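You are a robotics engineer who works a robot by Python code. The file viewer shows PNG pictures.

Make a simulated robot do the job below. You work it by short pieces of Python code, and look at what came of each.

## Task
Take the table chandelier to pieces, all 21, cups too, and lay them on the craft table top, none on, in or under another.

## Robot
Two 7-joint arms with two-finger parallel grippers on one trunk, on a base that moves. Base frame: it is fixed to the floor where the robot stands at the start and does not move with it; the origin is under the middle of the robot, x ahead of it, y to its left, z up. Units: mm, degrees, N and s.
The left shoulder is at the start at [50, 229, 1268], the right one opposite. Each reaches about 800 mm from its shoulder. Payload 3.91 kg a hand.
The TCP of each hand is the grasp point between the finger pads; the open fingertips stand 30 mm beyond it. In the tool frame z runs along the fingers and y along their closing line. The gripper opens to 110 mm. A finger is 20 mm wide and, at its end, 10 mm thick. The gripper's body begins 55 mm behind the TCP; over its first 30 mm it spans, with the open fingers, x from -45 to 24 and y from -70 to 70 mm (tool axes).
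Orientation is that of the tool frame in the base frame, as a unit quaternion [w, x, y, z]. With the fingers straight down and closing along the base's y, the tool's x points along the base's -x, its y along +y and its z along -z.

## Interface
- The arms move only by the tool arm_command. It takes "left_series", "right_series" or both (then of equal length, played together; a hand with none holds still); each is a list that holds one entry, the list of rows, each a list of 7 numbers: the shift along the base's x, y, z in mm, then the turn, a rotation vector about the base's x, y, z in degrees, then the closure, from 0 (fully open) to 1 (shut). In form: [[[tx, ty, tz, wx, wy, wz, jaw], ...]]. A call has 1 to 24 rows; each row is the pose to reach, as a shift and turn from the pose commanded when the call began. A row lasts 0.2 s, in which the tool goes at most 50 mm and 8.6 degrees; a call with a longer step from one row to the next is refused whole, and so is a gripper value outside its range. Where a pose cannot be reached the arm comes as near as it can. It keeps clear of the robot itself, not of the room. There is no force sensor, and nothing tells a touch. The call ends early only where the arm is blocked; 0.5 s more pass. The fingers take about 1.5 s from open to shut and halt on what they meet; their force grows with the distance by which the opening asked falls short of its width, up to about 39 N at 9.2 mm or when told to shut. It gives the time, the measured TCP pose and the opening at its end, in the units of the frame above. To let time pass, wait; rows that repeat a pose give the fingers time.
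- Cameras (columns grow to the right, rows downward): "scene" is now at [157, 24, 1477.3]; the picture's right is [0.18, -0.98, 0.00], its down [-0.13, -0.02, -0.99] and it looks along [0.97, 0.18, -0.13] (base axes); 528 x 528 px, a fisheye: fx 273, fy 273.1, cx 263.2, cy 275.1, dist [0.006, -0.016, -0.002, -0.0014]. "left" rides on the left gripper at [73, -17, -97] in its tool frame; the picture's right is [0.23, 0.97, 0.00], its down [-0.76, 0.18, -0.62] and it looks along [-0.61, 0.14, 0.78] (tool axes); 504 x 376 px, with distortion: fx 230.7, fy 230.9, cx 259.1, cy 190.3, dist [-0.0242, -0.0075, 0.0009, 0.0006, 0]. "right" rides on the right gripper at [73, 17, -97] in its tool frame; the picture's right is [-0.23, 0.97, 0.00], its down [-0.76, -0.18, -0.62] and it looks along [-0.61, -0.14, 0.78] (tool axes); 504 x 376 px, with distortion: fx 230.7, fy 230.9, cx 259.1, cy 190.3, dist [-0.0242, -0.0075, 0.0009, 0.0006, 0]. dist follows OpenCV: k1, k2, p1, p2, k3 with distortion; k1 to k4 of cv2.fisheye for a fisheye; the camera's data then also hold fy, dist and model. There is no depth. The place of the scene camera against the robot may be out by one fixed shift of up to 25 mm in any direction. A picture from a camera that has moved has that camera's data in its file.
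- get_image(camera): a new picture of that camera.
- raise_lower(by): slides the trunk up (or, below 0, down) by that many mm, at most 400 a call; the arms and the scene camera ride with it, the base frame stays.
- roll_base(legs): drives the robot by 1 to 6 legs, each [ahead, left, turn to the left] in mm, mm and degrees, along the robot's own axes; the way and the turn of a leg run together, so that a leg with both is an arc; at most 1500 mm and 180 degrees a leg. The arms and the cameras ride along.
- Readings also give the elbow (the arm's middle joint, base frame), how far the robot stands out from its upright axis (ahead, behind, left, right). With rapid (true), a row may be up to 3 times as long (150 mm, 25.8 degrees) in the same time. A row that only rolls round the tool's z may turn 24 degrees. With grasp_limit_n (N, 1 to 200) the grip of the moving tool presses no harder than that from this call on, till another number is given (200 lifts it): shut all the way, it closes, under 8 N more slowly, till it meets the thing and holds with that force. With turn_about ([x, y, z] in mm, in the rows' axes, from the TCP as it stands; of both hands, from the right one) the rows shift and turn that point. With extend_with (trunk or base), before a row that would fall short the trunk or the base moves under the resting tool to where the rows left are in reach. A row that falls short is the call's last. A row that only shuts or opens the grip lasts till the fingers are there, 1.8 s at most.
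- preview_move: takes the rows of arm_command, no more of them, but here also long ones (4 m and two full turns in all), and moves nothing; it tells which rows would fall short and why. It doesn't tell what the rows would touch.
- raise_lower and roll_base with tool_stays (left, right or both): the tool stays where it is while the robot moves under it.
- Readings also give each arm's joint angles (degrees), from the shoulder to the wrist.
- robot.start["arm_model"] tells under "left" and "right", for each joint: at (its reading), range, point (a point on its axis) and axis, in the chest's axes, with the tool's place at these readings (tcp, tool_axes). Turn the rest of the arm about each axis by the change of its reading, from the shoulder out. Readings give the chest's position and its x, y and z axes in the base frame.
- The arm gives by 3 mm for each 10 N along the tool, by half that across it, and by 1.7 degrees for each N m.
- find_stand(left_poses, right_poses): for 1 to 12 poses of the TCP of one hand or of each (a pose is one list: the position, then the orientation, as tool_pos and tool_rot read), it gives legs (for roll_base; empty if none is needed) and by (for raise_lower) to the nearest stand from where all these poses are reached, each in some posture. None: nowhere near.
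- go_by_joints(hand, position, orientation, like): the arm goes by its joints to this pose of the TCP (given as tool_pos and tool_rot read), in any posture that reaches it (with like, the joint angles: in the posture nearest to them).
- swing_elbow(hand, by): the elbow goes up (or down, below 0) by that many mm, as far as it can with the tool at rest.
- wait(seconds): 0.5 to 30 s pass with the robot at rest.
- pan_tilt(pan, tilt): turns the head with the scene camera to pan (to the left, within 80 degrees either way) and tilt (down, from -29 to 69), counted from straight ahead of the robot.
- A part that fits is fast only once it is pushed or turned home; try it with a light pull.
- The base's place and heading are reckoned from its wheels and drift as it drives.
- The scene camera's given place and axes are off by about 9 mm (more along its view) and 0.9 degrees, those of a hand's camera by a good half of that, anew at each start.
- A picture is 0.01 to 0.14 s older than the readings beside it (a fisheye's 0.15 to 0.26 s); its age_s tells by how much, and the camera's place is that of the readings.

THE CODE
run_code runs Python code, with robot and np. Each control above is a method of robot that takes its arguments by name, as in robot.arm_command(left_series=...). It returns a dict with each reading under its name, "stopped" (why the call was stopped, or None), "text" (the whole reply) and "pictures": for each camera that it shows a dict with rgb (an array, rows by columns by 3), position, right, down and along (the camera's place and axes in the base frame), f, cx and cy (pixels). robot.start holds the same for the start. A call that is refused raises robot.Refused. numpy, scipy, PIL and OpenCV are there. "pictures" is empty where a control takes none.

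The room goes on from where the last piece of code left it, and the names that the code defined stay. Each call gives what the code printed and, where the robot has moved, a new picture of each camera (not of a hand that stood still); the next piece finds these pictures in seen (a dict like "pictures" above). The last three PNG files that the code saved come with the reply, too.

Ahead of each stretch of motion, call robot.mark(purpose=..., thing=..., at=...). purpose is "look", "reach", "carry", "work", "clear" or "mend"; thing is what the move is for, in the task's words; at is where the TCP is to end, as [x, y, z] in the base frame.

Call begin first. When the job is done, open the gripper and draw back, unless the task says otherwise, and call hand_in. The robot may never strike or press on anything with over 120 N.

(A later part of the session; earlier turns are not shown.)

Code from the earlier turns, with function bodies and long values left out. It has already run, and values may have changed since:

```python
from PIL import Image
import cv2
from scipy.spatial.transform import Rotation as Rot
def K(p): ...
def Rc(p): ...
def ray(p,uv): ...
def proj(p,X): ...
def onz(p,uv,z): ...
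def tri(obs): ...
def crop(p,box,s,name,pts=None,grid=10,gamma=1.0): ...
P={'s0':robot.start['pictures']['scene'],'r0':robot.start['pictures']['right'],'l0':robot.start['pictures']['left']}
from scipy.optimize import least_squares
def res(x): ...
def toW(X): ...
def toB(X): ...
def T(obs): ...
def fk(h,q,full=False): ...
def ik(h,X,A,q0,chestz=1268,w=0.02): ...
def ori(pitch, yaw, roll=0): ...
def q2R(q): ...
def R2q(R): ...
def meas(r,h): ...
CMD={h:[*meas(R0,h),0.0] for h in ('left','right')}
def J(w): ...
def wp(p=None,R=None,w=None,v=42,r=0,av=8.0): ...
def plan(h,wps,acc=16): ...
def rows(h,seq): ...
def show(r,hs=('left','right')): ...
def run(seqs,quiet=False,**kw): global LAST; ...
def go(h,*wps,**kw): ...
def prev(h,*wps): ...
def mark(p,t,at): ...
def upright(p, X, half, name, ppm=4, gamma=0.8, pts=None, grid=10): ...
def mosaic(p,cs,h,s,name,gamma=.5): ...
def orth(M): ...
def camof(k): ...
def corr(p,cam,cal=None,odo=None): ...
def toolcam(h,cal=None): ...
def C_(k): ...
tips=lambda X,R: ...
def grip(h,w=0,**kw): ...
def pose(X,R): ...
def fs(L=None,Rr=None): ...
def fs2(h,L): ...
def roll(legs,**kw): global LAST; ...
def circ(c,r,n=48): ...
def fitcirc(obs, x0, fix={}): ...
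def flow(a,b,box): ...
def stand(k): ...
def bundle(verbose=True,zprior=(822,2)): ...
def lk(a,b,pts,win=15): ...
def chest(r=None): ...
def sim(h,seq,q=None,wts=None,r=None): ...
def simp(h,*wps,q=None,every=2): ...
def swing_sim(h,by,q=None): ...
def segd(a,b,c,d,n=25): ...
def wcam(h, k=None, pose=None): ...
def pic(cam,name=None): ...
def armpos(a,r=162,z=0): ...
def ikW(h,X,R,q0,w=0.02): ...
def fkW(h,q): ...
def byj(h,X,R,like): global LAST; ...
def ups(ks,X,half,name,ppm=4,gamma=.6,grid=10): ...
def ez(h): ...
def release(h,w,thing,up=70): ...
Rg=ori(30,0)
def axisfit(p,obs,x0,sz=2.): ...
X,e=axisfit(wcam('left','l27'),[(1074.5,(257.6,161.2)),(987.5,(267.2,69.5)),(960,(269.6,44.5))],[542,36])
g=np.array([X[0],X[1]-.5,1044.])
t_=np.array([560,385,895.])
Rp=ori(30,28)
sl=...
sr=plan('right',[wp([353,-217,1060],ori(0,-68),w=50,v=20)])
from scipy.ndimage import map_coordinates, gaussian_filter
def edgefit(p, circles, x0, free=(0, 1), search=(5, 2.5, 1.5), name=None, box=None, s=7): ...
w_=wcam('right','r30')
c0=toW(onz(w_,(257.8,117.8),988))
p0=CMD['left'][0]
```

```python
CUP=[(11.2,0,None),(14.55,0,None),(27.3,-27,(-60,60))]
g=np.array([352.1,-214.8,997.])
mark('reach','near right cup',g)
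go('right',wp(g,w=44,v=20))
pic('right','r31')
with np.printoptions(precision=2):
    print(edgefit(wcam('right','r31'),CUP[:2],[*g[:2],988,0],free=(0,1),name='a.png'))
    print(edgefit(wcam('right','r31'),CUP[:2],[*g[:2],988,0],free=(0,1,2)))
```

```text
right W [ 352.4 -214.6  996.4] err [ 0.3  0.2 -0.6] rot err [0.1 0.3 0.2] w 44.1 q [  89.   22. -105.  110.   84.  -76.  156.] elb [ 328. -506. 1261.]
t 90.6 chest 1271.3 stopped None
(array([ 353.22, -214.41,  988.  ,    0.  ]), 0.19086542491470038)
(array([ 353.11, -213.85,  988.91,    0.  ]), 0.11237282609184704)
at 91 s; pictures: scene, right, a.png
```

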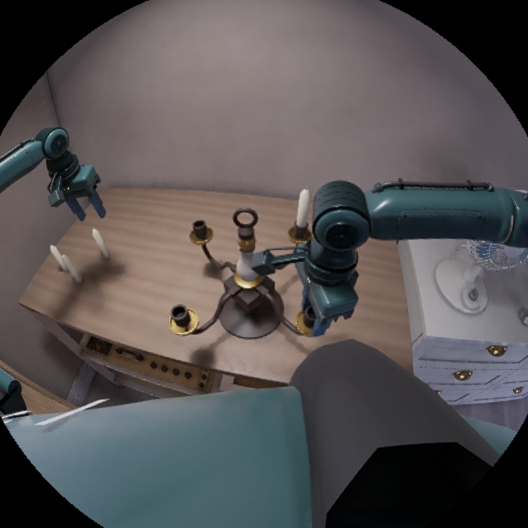

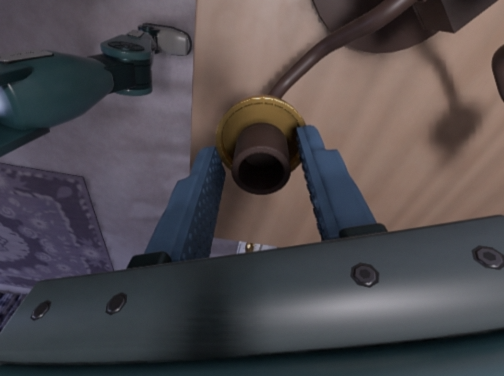

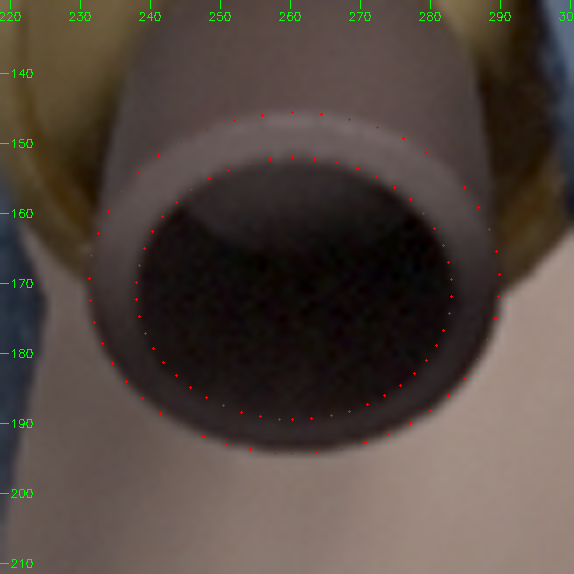

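```python
g=np.array([353.0,-214.3,997.])
run({'right':[[g,CMD['right'][1],J(36)],[g,CMD['right'][1],1.0]]},grasp_limit_n=200)
pic('right','r32')
mark('work','near right cup',g+[0,0,2.5])
go('right',wp(g+[0,0,2.5],ori(0,-68+90),av=8))
pic('right','r33');pic('scene','s33')
def cupstate(h,k,name=None):
    w=wcam(h,k); X=P[k]['cmd'][0]
    a,ea=edgefit(w,CUP[:2],[*X[:2],X[2]-9,0],free=(0,1,2))
    b,eb=edgefit(w,[(27.3,0,(-75,75)),(23.6,0,(-60,60))],[*a[:2],a[2]-27,0],free=(2,),name=name,search=(4,2,1.5))
    with np.printoptions(precision=2): print(k,'cup-tcp',a[:3]-X,round(ea,2),'cup above pan',round(a[2]-b[2],2),round(eb,2))
    return a,b
cupstate('right','r32','a.png');cupstate('right','r33','b.png');
```

```text
right W [ 353.3 -215.5  997.1] err [ 0.3 -1.2  0.1] rot err [ 0.3 -0.5  0.2] w 29.5 q [  89.   23. -105.  111.   83.  -76.  157.] elb [ 328. -506. 1260.]
t 91.3 chest 1271.3 stopped None
right W [ 353.4 -213.1  998.6] err [ 0.4  1.2 -0.9] rot err [ 0.3 -0.5  0.1] w 29.0 q [  91.   22. -107.  111.   84.  -74.   68.] elb [ 331. -503. 1274.]
t 94.2 chest 1273.5 stopped None
r32 cup-tcp [-0.32  0.69 -9.26] 0.11 cup above pan 29.35 0.38
r33 cup-tcp [-1.45 -0.26 -8.27] 0.09 cup above pan 29.01 0.37
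at 94 s; pictures: scene, right, a.png, b.png
```

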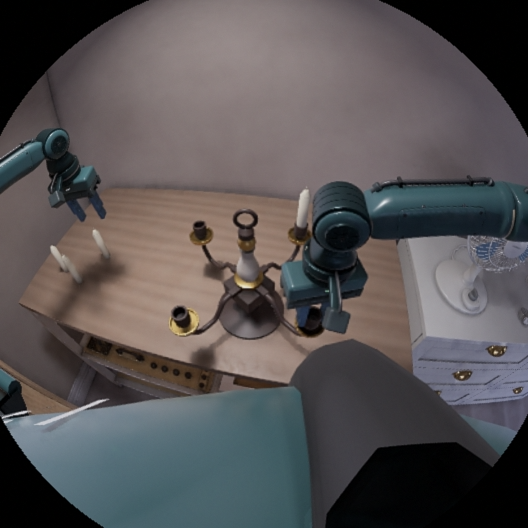

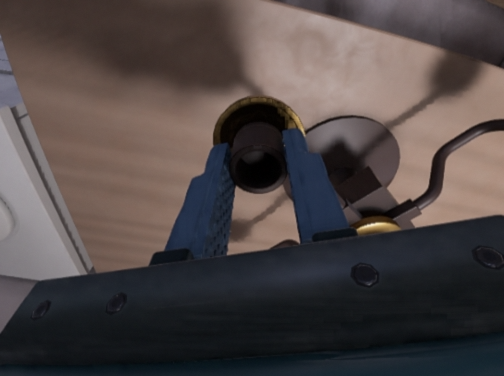

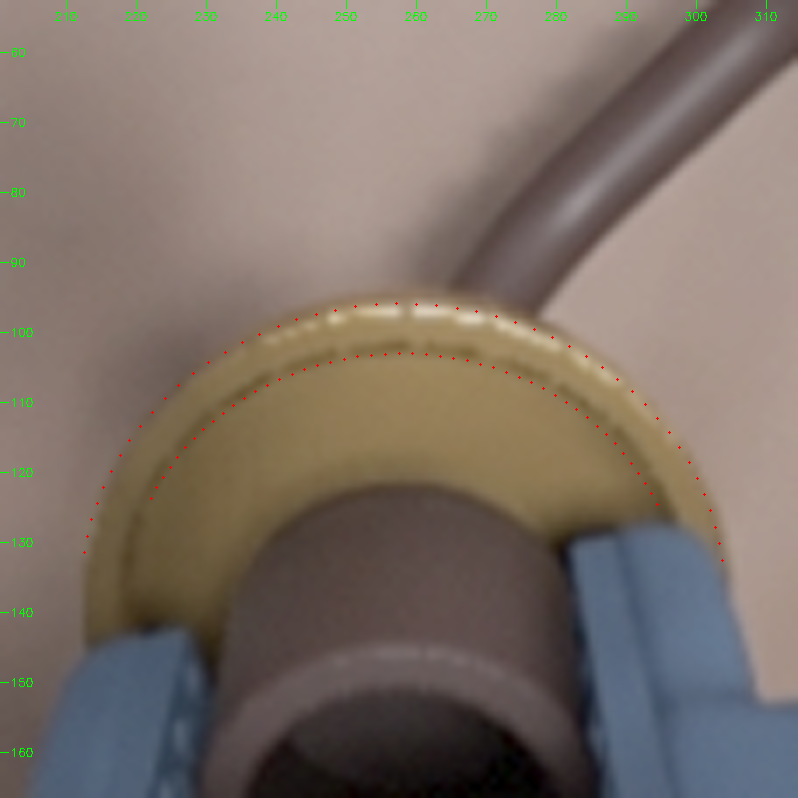

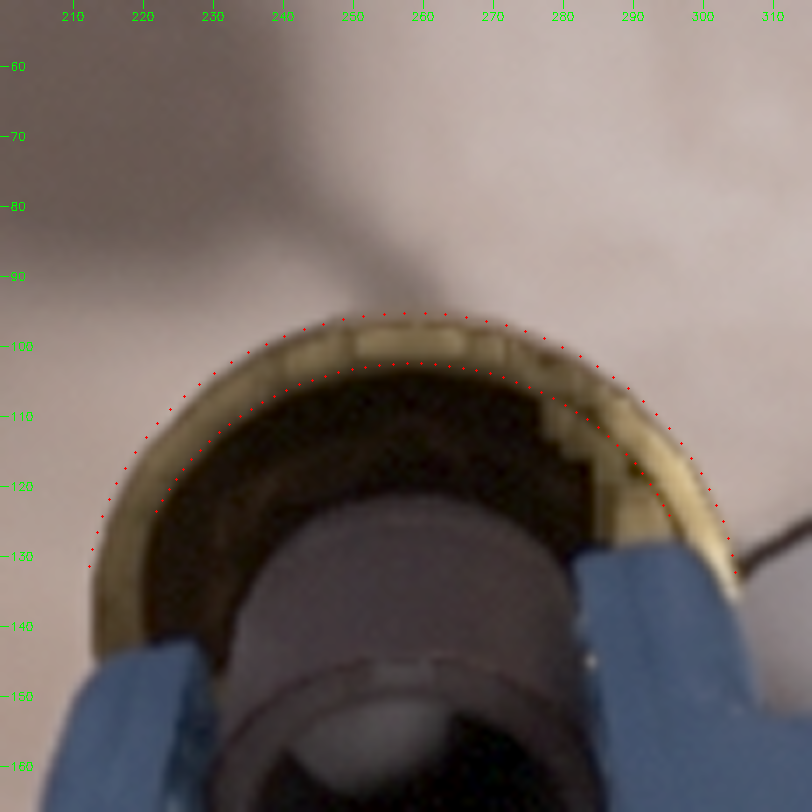

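```python
def twist(h,deg,dz,step=16,**kw):
    p,R,j=CMD[h]; n=int(np.ceil(abs(deg)/8.2))
    seq=[[p+[0,0,dz*(i+1)/n],Rot.from_euler('z',deg*(i+1)/n,degrees=True).as_matrix()@R,j] for i in range(n)]
    return run({h:seq},**kw)
mark('work','near right cup',CMD['right'][0]+[0,0,2.5])
twist('right',196,2.5)
pic('right','r34');pic('scene','s34')
cupstate('right','r34','a.png');
```

```text
right W [ 353.5 -213.3 1000.2] err [ 0.5  1.  -1.8] rot err [-0.  -0.2  0.3] w 29.0 q [  95.   20. -111.  110.   88.  -71. -129.] elb [ 329. -495. 1291.]
t 99.4 chest 1273.1 stopped None
r34 cup-tcp [ 1.04  0.66 -8.56] 0.21 cup above pan 28.51 0.3
at 99 s; pictures: scene, right, a.png
```

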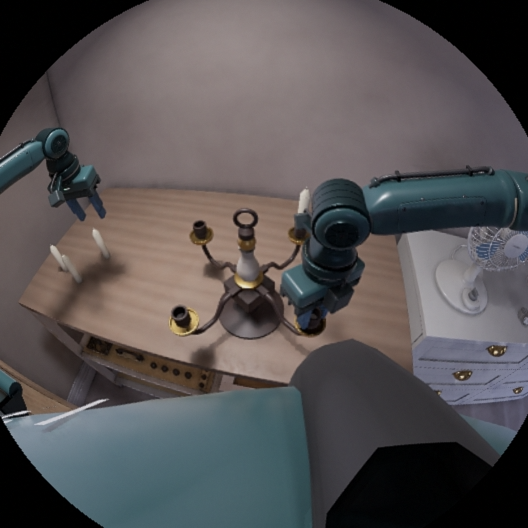

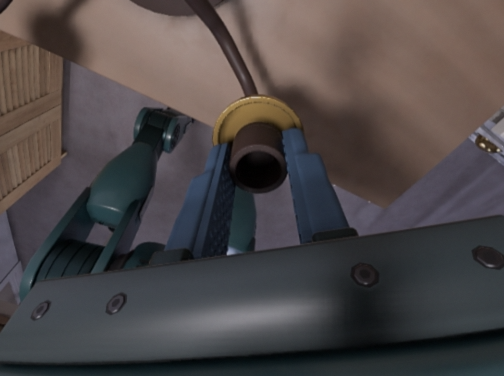

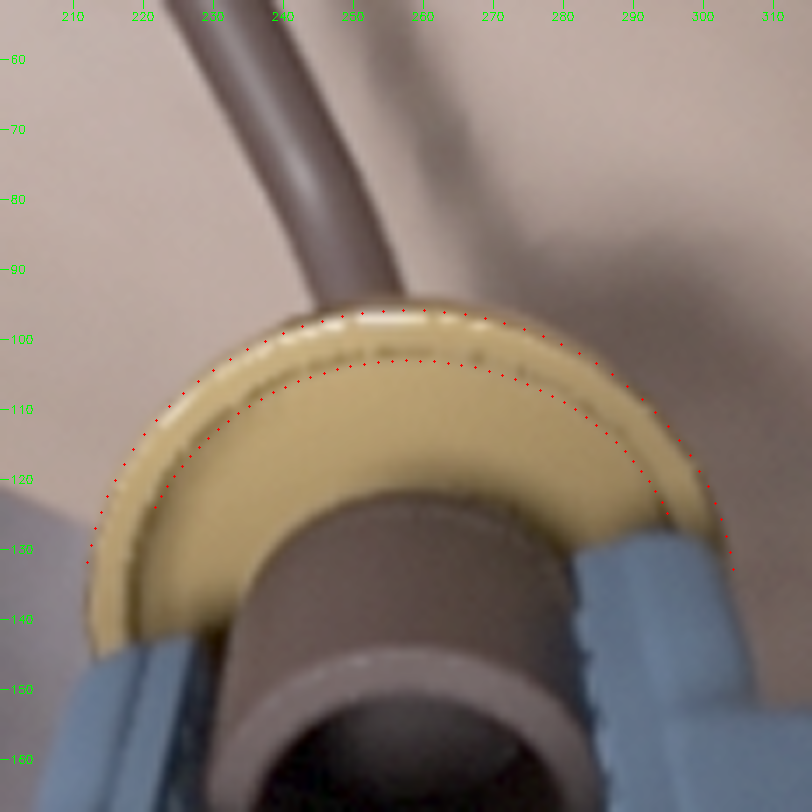

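```python
mark('work','near right cup',CMD['right'][0]+[0,0,7])
go('right',wp(CMD['right'][0]+[0,0,7],v=3))
pic('right','r35');pic('scene','s35')
cupstate('right','r35','a.png')
with np.printoptions(precision=2):
    print(lk('r34','r35',[(258,96),(258,190),(222,40),(175,14),(388,205),(165,125)]))
    print(lk('s34','s35',[(250,337),(183,321),(312,334),(245,217),(200,234),(412,372),(25,303)],9))
a=P['s34']['rgb'][190:350,160:340];b=P['s35']['rgb'][190:350,160:340]
Image.fromarray(np.hstack([a,b])).resize((1260,560),Image.BICUBIC).save('b.png')
```

```text
right W [ 355.4 -210.8 1005.2] err [ 2.4  3.5 -3.8] rot err [-0.2  0.   0.3] w 29.0 q [  95.   20. -110.  110.   88.  -71. -129.] elb [ 329. -494. 1295.]
t 100.2 chest 1272.5 stopped None
r35 cup-tcp [ 1.79  1.14 -7.94] 0.15 cup above pan 26.1 0.49
[[ 0.19  0.15]
 [ 0.15 -0.23]
 [ 0.92  2.27]
 [ 1.08  1.8 ]
 [-0.54 -2.12]
 [ 0.36 -0.4 ]]
[[ 0.22  0.21]
 [ 0.23  0.21]
 [-2.03 -1.66]
 [ 0.23  0.33]
 [-0.13  0.  ]
 [ 0.23  0.23]
 [ 0.98  0.59]]
at 100 s; pictures: scene, right, a.png, b.png
```

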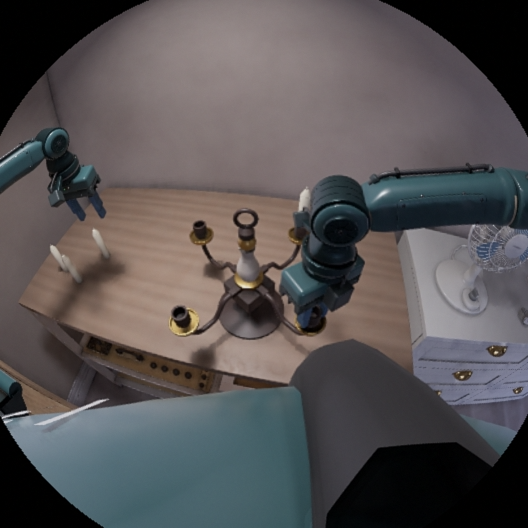

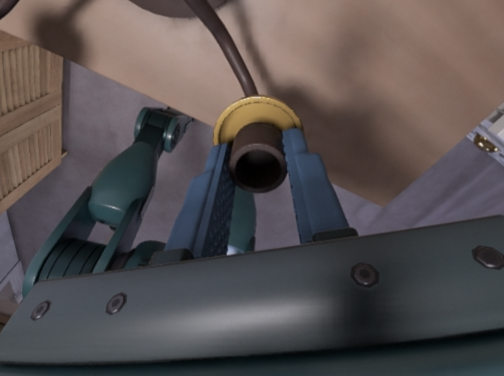

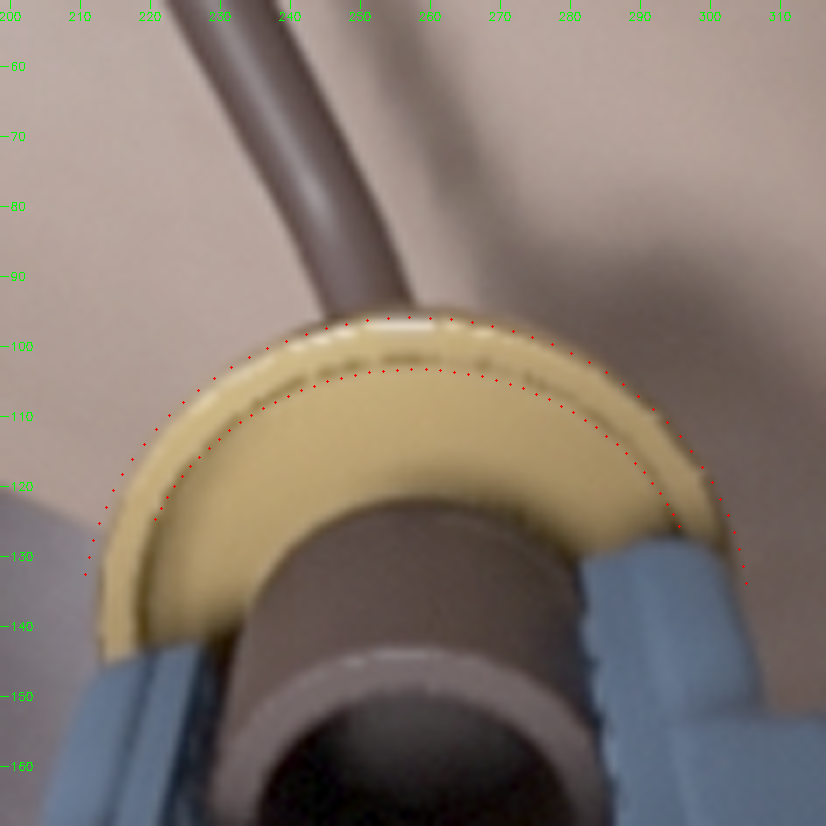

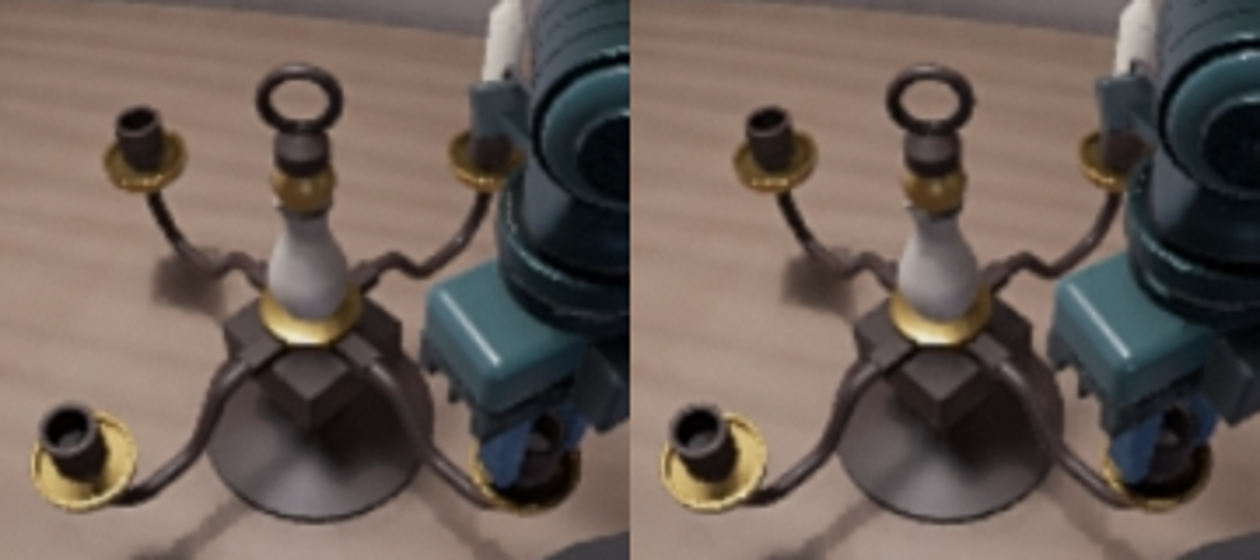

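```python
for k in ('r30','r31','r32','r33','r34','r35'):
    w=wcam('right',k); X,R=P[k]['cmd']
    zc=988 if k in('r30','r31') else X[2]-8.5
    a,ea=edgefit(w,CUP[:1],[*X[:2],zc,0],free=(0,1,2),search=(4,2,1.5))
    a2,ea2=edgefit(w,CUP[1:2],a,free=(0,1,2),search=(2,1.5))
    b,eb=edgefit(w,[(27.3,0,(-105,-40)),(27.3,0,(40,105))],[*a[:2],a[2]-28,0],free=(0,1,2),search=(3,2,1.5))
    with np.printoptions(precision=2): print(k,(a[:3]-X)@R,(a2[:3]-X)@R,(b[:3]-X)@R,round(eb,2))
ims=[]
for k in ('r32','r33','r34','r35'):
    im=P[k]['rgb'][85:200,205:312]; im=(255*(im/255.)**.55).astype(np.uint8); ims.append(cv2.resize(im,None,fx=5,fy=5,interpolation=cv2.INTER_CUBIC))
Image.fromarray(np.vstack([np.hstack(ims[:2]),np.hstack(ims[2:])])).save('a.png')
```

```text
r30 [ 2.89  0.04 70.8 ] [ 2.06  0.03 71.34] [ 2.55  0.45 99.81] 0.19
r31 [ 6.84  2.45 -3.71] [ 6.56  1.35 -2.79] [ 5.21  0.97 25.86] 0.12
r32 [ 7.23  2.03 -3.18] [ 5.56  1.35 -0.66] [ 6.7   1.25 37.81] 0.14
r33 [1.58 0.39 7.97] [1.53 0.26 8.25] [ 0.28 -0.03 38.9 ] 0.22
r34 [1.61 0.27 7.9 ] [0.81 0.   9.25] [ 0.11 -0.34 40.99] 0.22
r35 [2.76 0.4  6.88] [1.61 0.03 8.64] [-0.38 -0.33 42.54] 0.23
at 100 s; pictures: a.png
```

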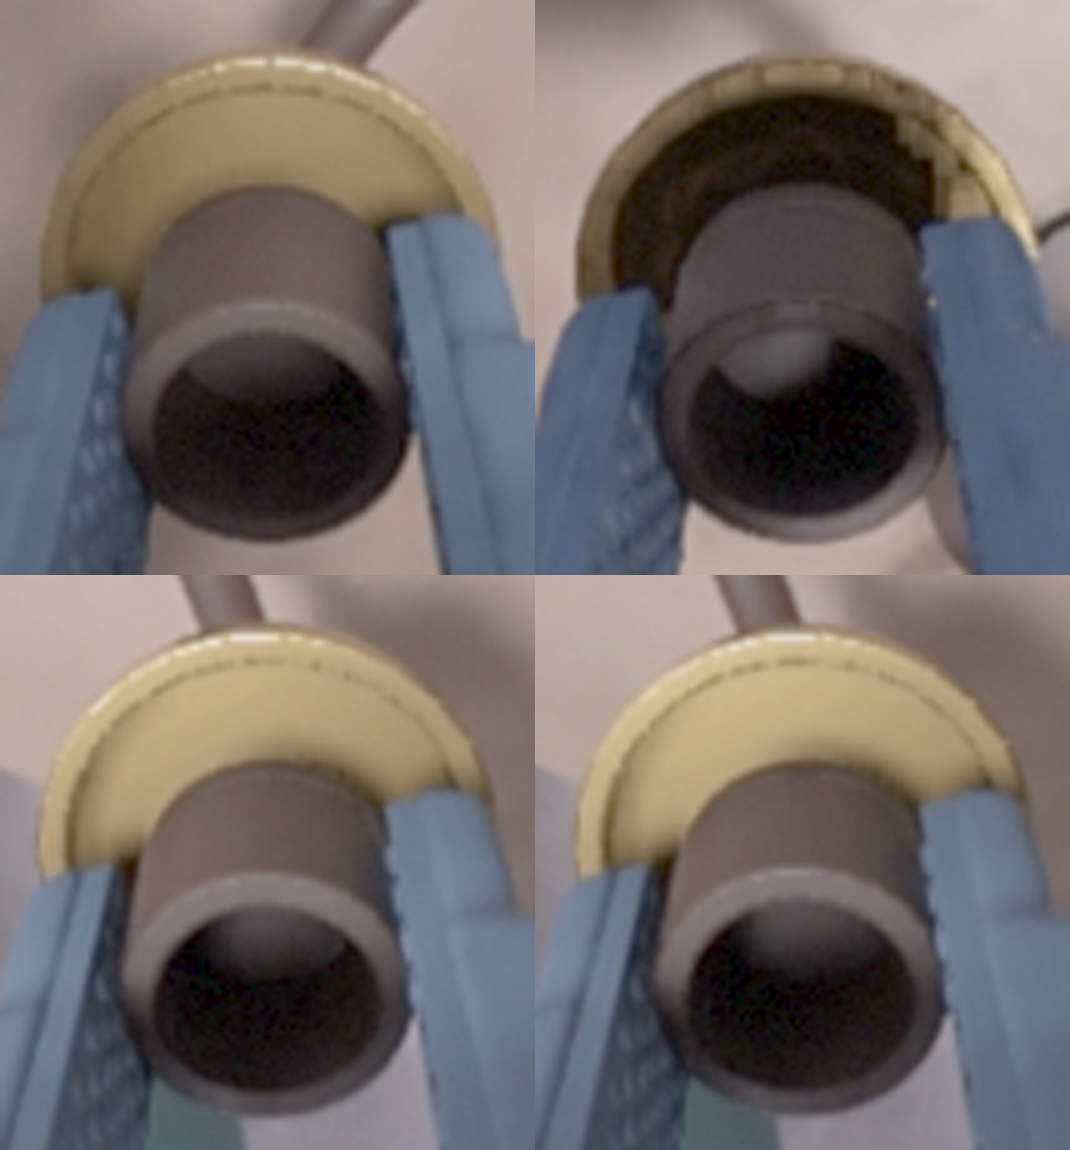

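```python
def spin(h,deg,step=22,**kw):
    # pure roll about the tool's axis, eased at both ends
    p,R,j=CMD[h]; n=int(np.ceil(abs(deg)/step))+1; w=np.ones(n); w[0]=w[-1]=.5; a=np.cumsum(w)/w.sum()*deg
    return run({h:[[p,Rot.from_euler('z',x,degrees=True).as_matrix()@R,j] for x in a]},**kw)
g=np.array([353.0,-214.3,997.5])
mark('work','near right cup',g)
go('right',wp(g,v=5))
grip('right',44)
spin('right',-286)
pic('right','r36');pic('scene','s36')
with np.printoptions(precision=2):
    print(lk('r31','r36',[(258,97),(258,104),(218,135),(300,125),(260,148),(260,192),(232,170),(289,170),(275,85),(345,50)],11))
ims=[]
for k in ('r31','r36'):
    im=P[k]['rgb'][75:200,205:312]; im=(255*(im/255.)**.55).astype(np.uint8); ims.append(cv2.resize(im,None,fx=6,fy=6,interpolation=cv2.INTER_CUBIC))
Image.fromarray(np.hstack(ims)).save('a.png')
```

```text
right W [ 352.  -213.1  998.8] err [-1.   1.2  1.3] rot err [-0.2  0.   0.1] w 28.9 q [  94.   20. -111.  110.   87.  -71. -129.] elb [ 327. -495. 1291.]
t 101.2 chest 1273.7 stopped None
right W [ 351.8 -213.8  997.6] err [-1.2  0.5  0.1] rot err [0.  0.  0.1] w 43.8 q [  94.   21. -111.  110.   87.  -70. -129.] elb [ 331. -497. 1287.]
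t 101.7 chest 1273.6 stopped None
right W [ 353.6 -213.   996.1] err [ 0.6  1.3 -1.4] rot err [0.  0.  0.1] w 43.8 q [  88.   22. -104.  110.   84.  -77.  157.] elb [ 329. -504. 1257.]
t 105.0 chest 1270.9 stopped None
[[-2.41 -1.63]
 [-2.84 -2.03]
 [-7.75  5.12]
 [-0.85  1.88]
 [-4.92 -1.01]
 [-6.39 -0.8 ]
 [-3.85  5.75]
 [-5.11 -0.69]
 [-4.02 -0.17]
 [-3.98 -1.48]]
at 105 s; pictures: scene, right, a.png
```

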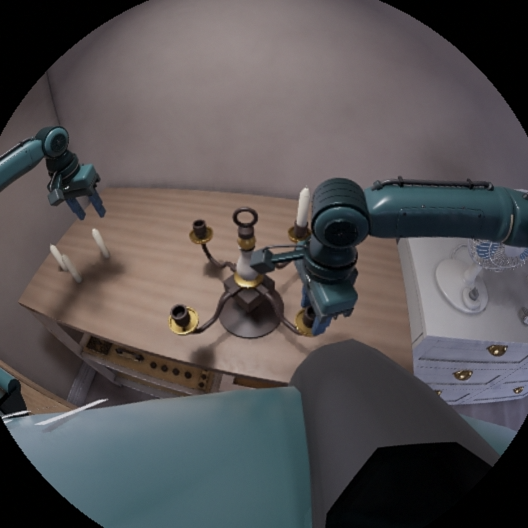

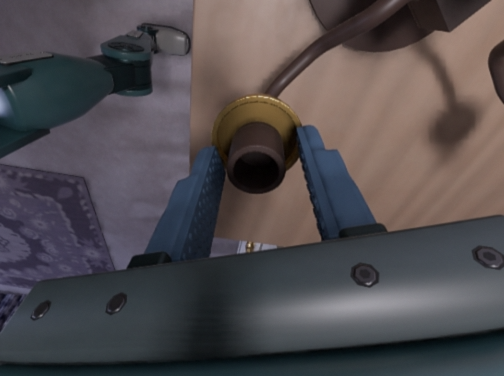

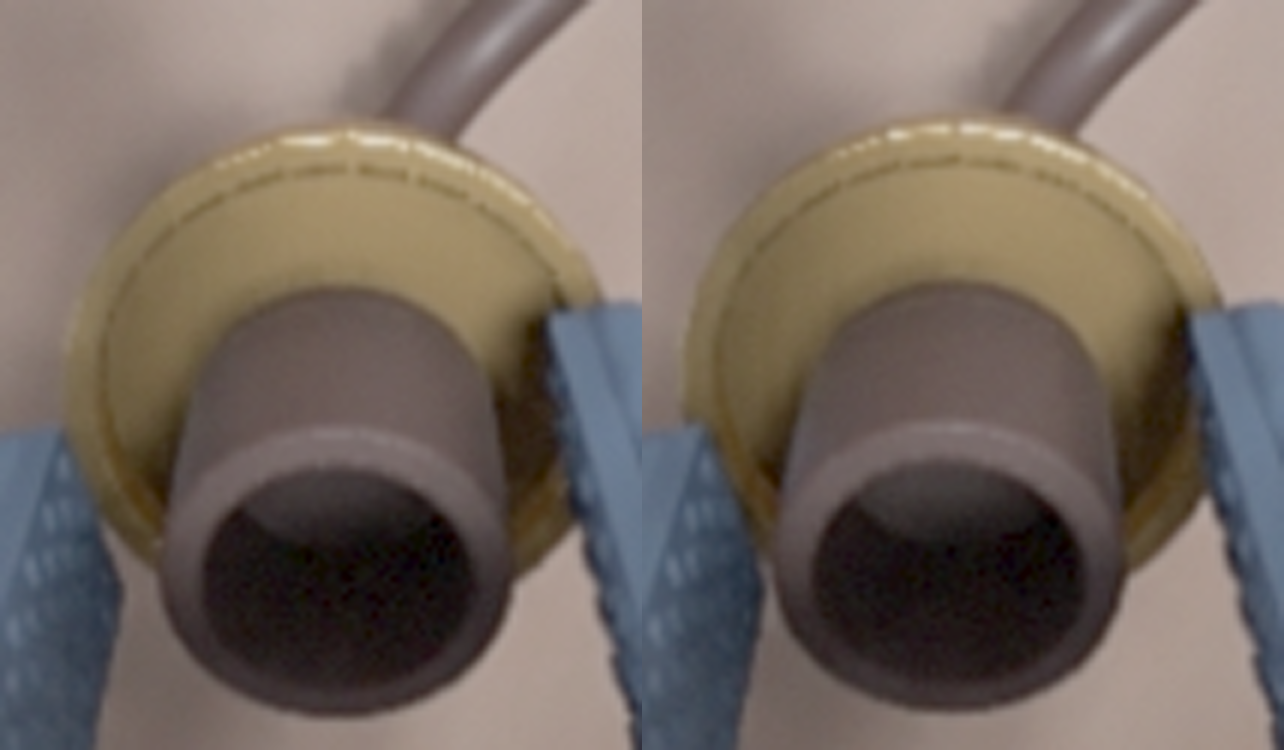

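```python
w=wcam('right','r36'); c0=toW(onz(w,(255.2,169.5),988.5)); a,e=edgefit(w,CUP[:2],[*c0,0],free=(0,1),search=(2,1.5)); print(a,e)
g=np.array([a[0],a[1],997.])
mark('work','near right cup',g+[3,4,18])
run({'right':[[g,CMD['right'][1],J(36)],[g,CMD['right'][1],1.0]]})
pic('right','r37');pic('scene','s37')
go('right',wp(g+[3,4,18],v=3))
pic('right','r38');pic('scene','s38')
with np.printoptions(precision=2): print(lk('s37','s38',[(250,337),(183,321),(305,333),(245,217),(200,234),(412,372),(25,303)],9))
ims=[]
for k in ('r37','r38'):
    im=P[k]['rgb'][45:200,205:312]; im=(255*(im/255.)**.55).astype(np.uint8); ims.append(cv2.resize(im,None,fx=5,fy=5,interpolation=cv2.INTER_CUBIC))
Image.fromarray(np.hstack(ims)).save('a.png')
```

```text
[ 351.6 -213.7  988.5    0. ] 0.1196151001300707
right W [ 353.8 -213.4  996.4] err [ 2.2  0.3 -0.6] rot err [ 0.  -0.3 -0.1] w 29.1 q [  88.   22. -104.  110.   83.  -77.  157.] elb [ 327. -502. 1257.]
t 105.7 chest 1270.9 stopped None
right W [ 355.3 -209.5 1005. ] err [  0.7   0.2 -10. ] rot err [-0.7  1.  -0.1] w 28.5 q [  89.   21. -103.  109.   86.  -78.  156.] elb [ 330. -502. 1258.]
t 107.4 chest 1269.2 stopped None
[[ 0.05  0.13]
 [-0.47  0.2 ]
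 [ 0.82 -1.4 ]
 [-0.35  0.02]
 [-0.06 -0.35]
 [ 0.45  0.42]
 [-0.24  0.09]]
at 107 s; pictures: scene, right, a.png
```

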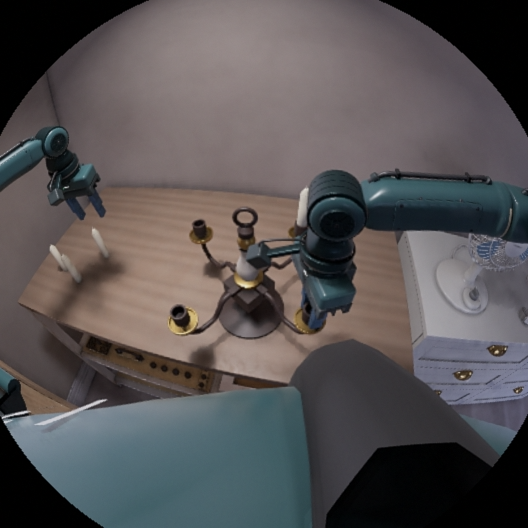

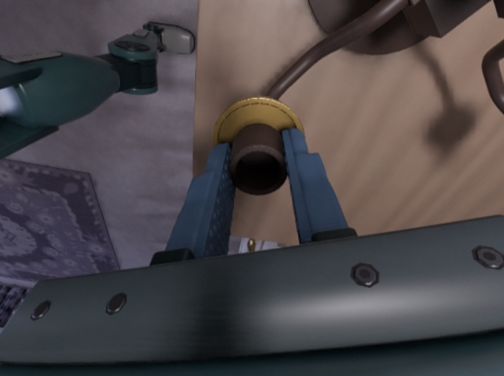

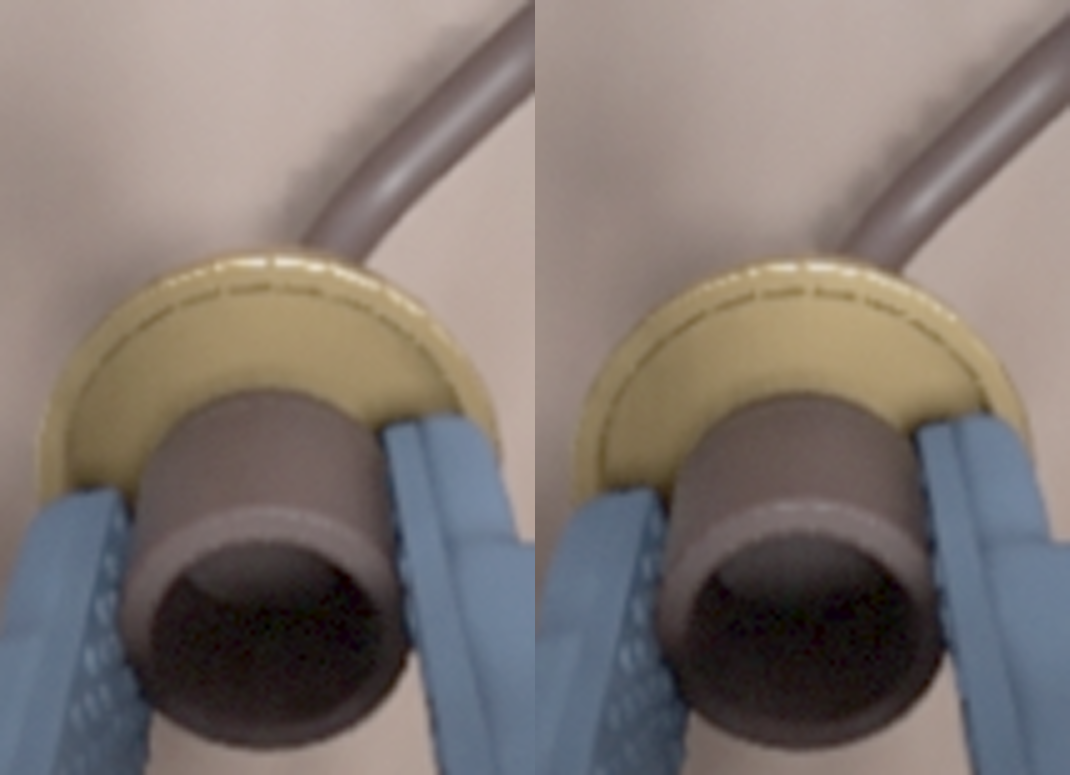

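```python
g=np.array([352.8,-213.8,1000.])
mark('work','near right cup',g)
go('right',wp(g,v=5))
spin('right',316,step=18)
pic('right','r39');pic('scene','s39')
ims=[]
for k in ('r34','r39'):
    im=P[k]['rgb'][45:200,205:312]; im=(255*(im/255.)**.55).astype(np.uint8); ims.append(cv2.resize(im,None,fx=5,fy=5,interpolation=cv2.INTER_CUBIC))
Image.fromarray(np.hstack(ims)).save('a.png')
```

```text
right W [ 352.4 -212.5 1000.1] err [-0.4  1.3  0.1] rot err [ 0.3 -0.4 -0.1] w 28.5 q [  88.   22. -103.  111.   83.  -77.  157.] elb [ 327. -507. 1257.]
t 108.5 chest 1270.6 stopped None
right W [ 354.6 -213.3  999.7] err [ 1.8  0.5 -0.3] rot err [ 0.3 -0.3  0. ] w 28.5 q [  94.   21. -110.  110.   86.  -71. -158.] elb [ 330. -499. 1291.]
t 112.7 chest 1275.2 stopped None
at 113 s; pictures: scene, right, a.png
```

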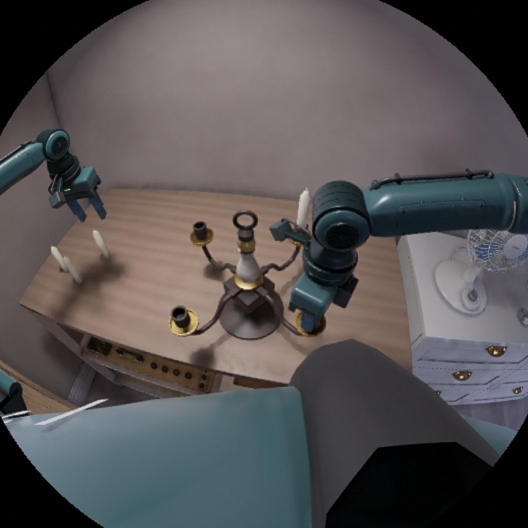

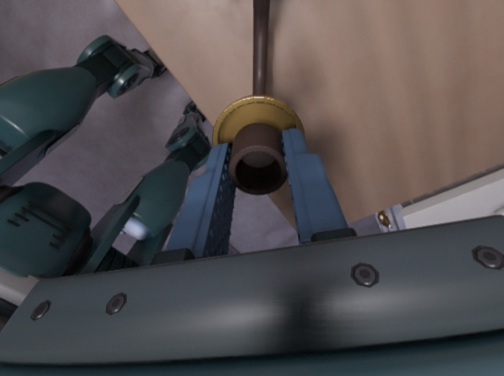

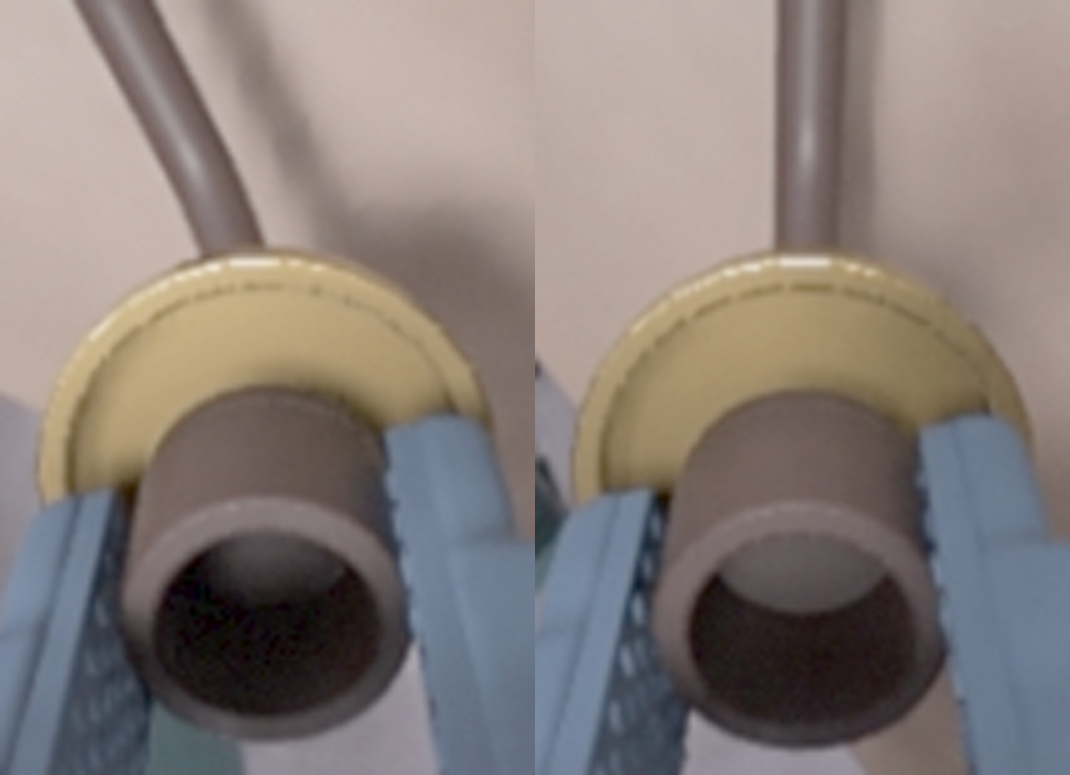

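```python
def planeview(p,O,az,rr,zz,ppm=5,gamma=.6,grid=10,name=None):
    d=np.array([np.cos(np.radians(az)),np.sin(np.radians(az)),0]); us=np.arange(rr[0],rr[1],1/ppm); vs=np.arange(zz[1],zz[0],-1/ppm)
    G=np.array([O[0],O[1],0.])+us[None,:,None]*d+vs[:,None,None]*np.array([0,0,1.])
    uv=proj(p,toB(G.reshape(-1,3))).reshape(len(vs),len(us),2).astype(np.float32)
    im=cv2.remap(p['rgb'],uv[...,0],uv[...,1],cv2.INTER_CUBIC); im=np.ascontiguousarray((255*(im/255.)**gamma).astype(np.uint8))
    for u in range(int(np.ceil(rr[0]/grid))*grid,rr[1],grid):
        x=int((u-rr[0])*ppm); cv2.line(im,(x,0),(x,8),(0,255,0),1); cv2.putText(im,str(u),(x-10,20),0,.35,(0,255,0),1)
        for z in range(int(np.ceil(zz[0]/grid))*grid,zz[1],grid): cv2.circle(im,(x,int((zz[1]-z)*ppm)),1,(0,255,0),-1)
    for z in range(int(np.ceil(zz[0]/grid))*grid,zz[1],grid):
        y=int((zz[1]-z)*ppm); cv2.putText(im,str(z),(4,y+4),0,.35,(0,255,0),1)
    if name: Image.fromarray(im).save(name)
    return im
CUPS={'FR':np.array([352.5,-214]),'FL':np.array([321,7.8]),'BL':np.array([539.6,39.3]),'BR':np.array([571,-184.])}
ctr=np.mean(list(CUPS.values()),0); AZ={k:np.degrees(np.arctan2(*(v-ctr)[::-1])) for k,v in CUPS.items()}; print(ctr,AZ,[np.linalg.norm(v-ctr) for v in CUPS.values()])
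a=planeview(C_('l22'),ctr,AZ['FL'],(-10,200),(860,1000)); b=planeview(C_('l16'),[771.5,315.5],135.5,(-10,200),(860,1000))
Image.fromarray(np.vstack([a,b])).save('a.png')
```

```text
[446.  -87.7] {'FR': np.float64(-126.52532858804071), 'FL': np.float64(142.61846520739053), 'BL': np.float64(53.62218787603868), 'BR': np.float64(-37.609004709493085)} [np.float64(157.13784155956833), np.float64(157.34127319301822), np.float64(157.77081875302545), np.float64(157.7581257812098)]
at 113 s; pictures: a.png
```

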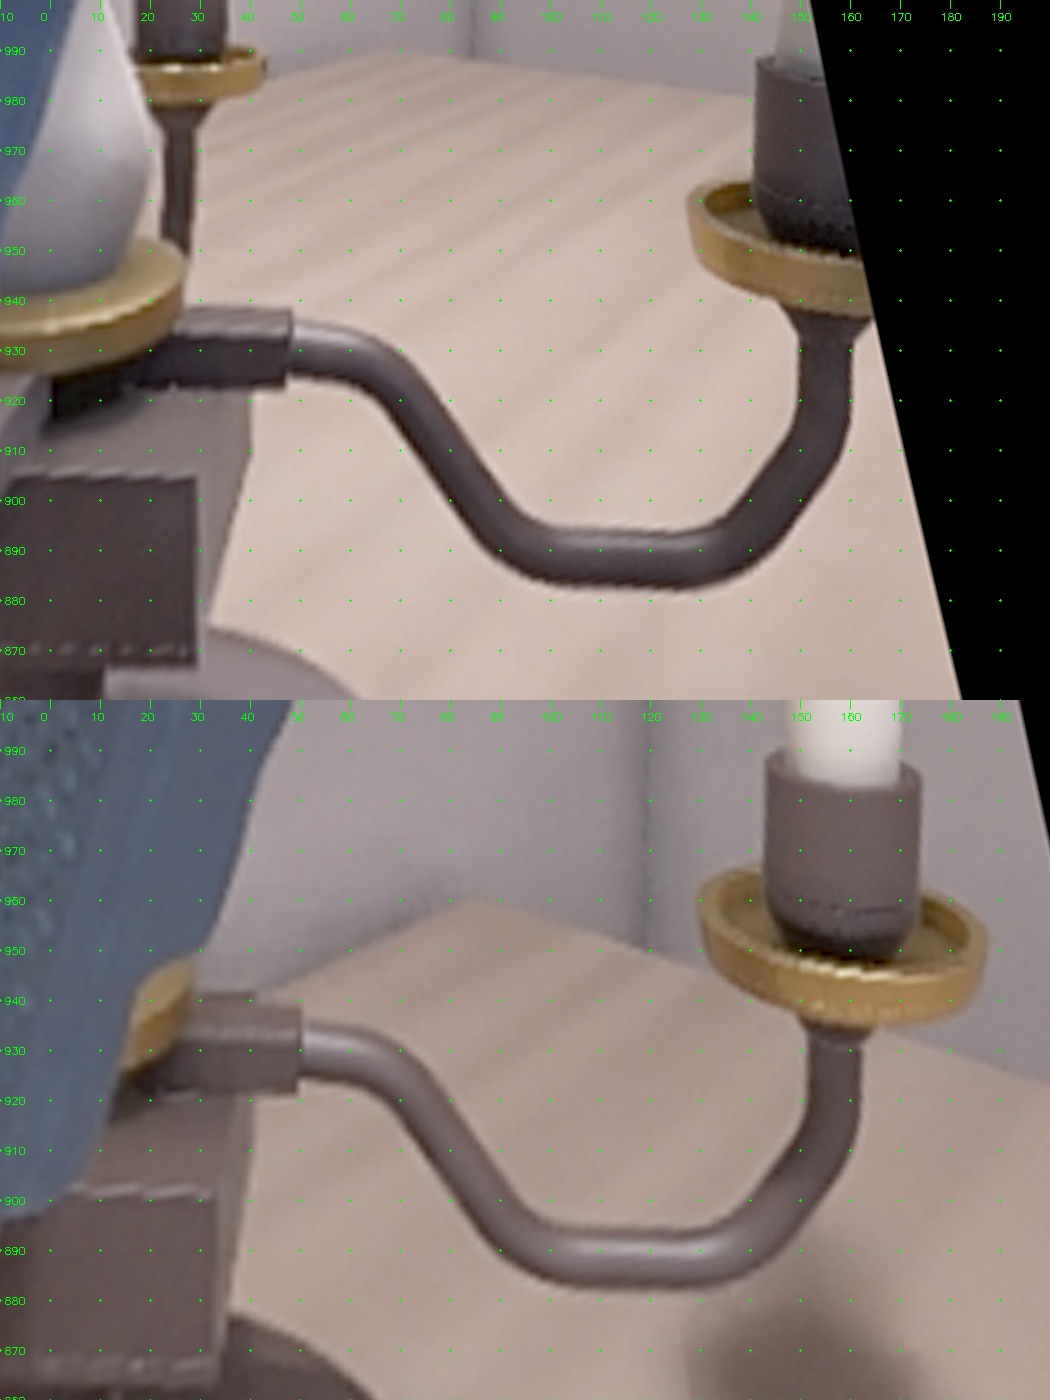

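```python
u=np.array([.595,.804,0]); ax=np.cross([0,0,1],u); R0_=CMD['right'][1].copy(); g=np.array([352.8,-213.8,997.])
Rt=Rot.from_rotvec(ax*np.radians(3.3)).as_matrix()@R0_
mark('work','near right cup',g+u*5+[0,0,24])
go('right',wp(g+u*4.3+[0,0,10],Rt,v=4),wp(g+u*5+[0,0,24],v=2.5))
pic('right','r40');pic('scene','s40')
with np.printoptions(precision=2): print(lk('s39','s40',[(250,337),(183,321),(312,333),(245,217),(200,234),(412,372),(25,303)],9))
ims=[]
for k in ('r39','r40'):
    im=P[k]['rgb'][45:200,205:312]; im=(255*(im/255.)**.55).astype(np.uint8); ims.append(cv2.resize(im,None,fx=5,fy=5,interpolation=cv2.INTER_CUBIC))
Image.fromarray(np.hstack(ims)).save('a.png')
```

```text
right W [ 358.6 -208.2 1011.8] err [ 2.8  1.6 -9.2] rot err [-0.1  0.1  0.3] w 28.7 q [  95.   18. -109.  107.   92.  -75. -161.] elb [ 334. -486. 1296.]
t 114.5 chest 1274.7 stopped None
[[ 0.87  0.17]
 [-0.8  -1.06]
 [-1.67 -4.28]
 [-2.22 -2.42]
 [-0.89 -0.01]
 [ 0.57  0.53]
 [-0.16  0.08]]
at 115 s; pictures: scene, right, a.png
```

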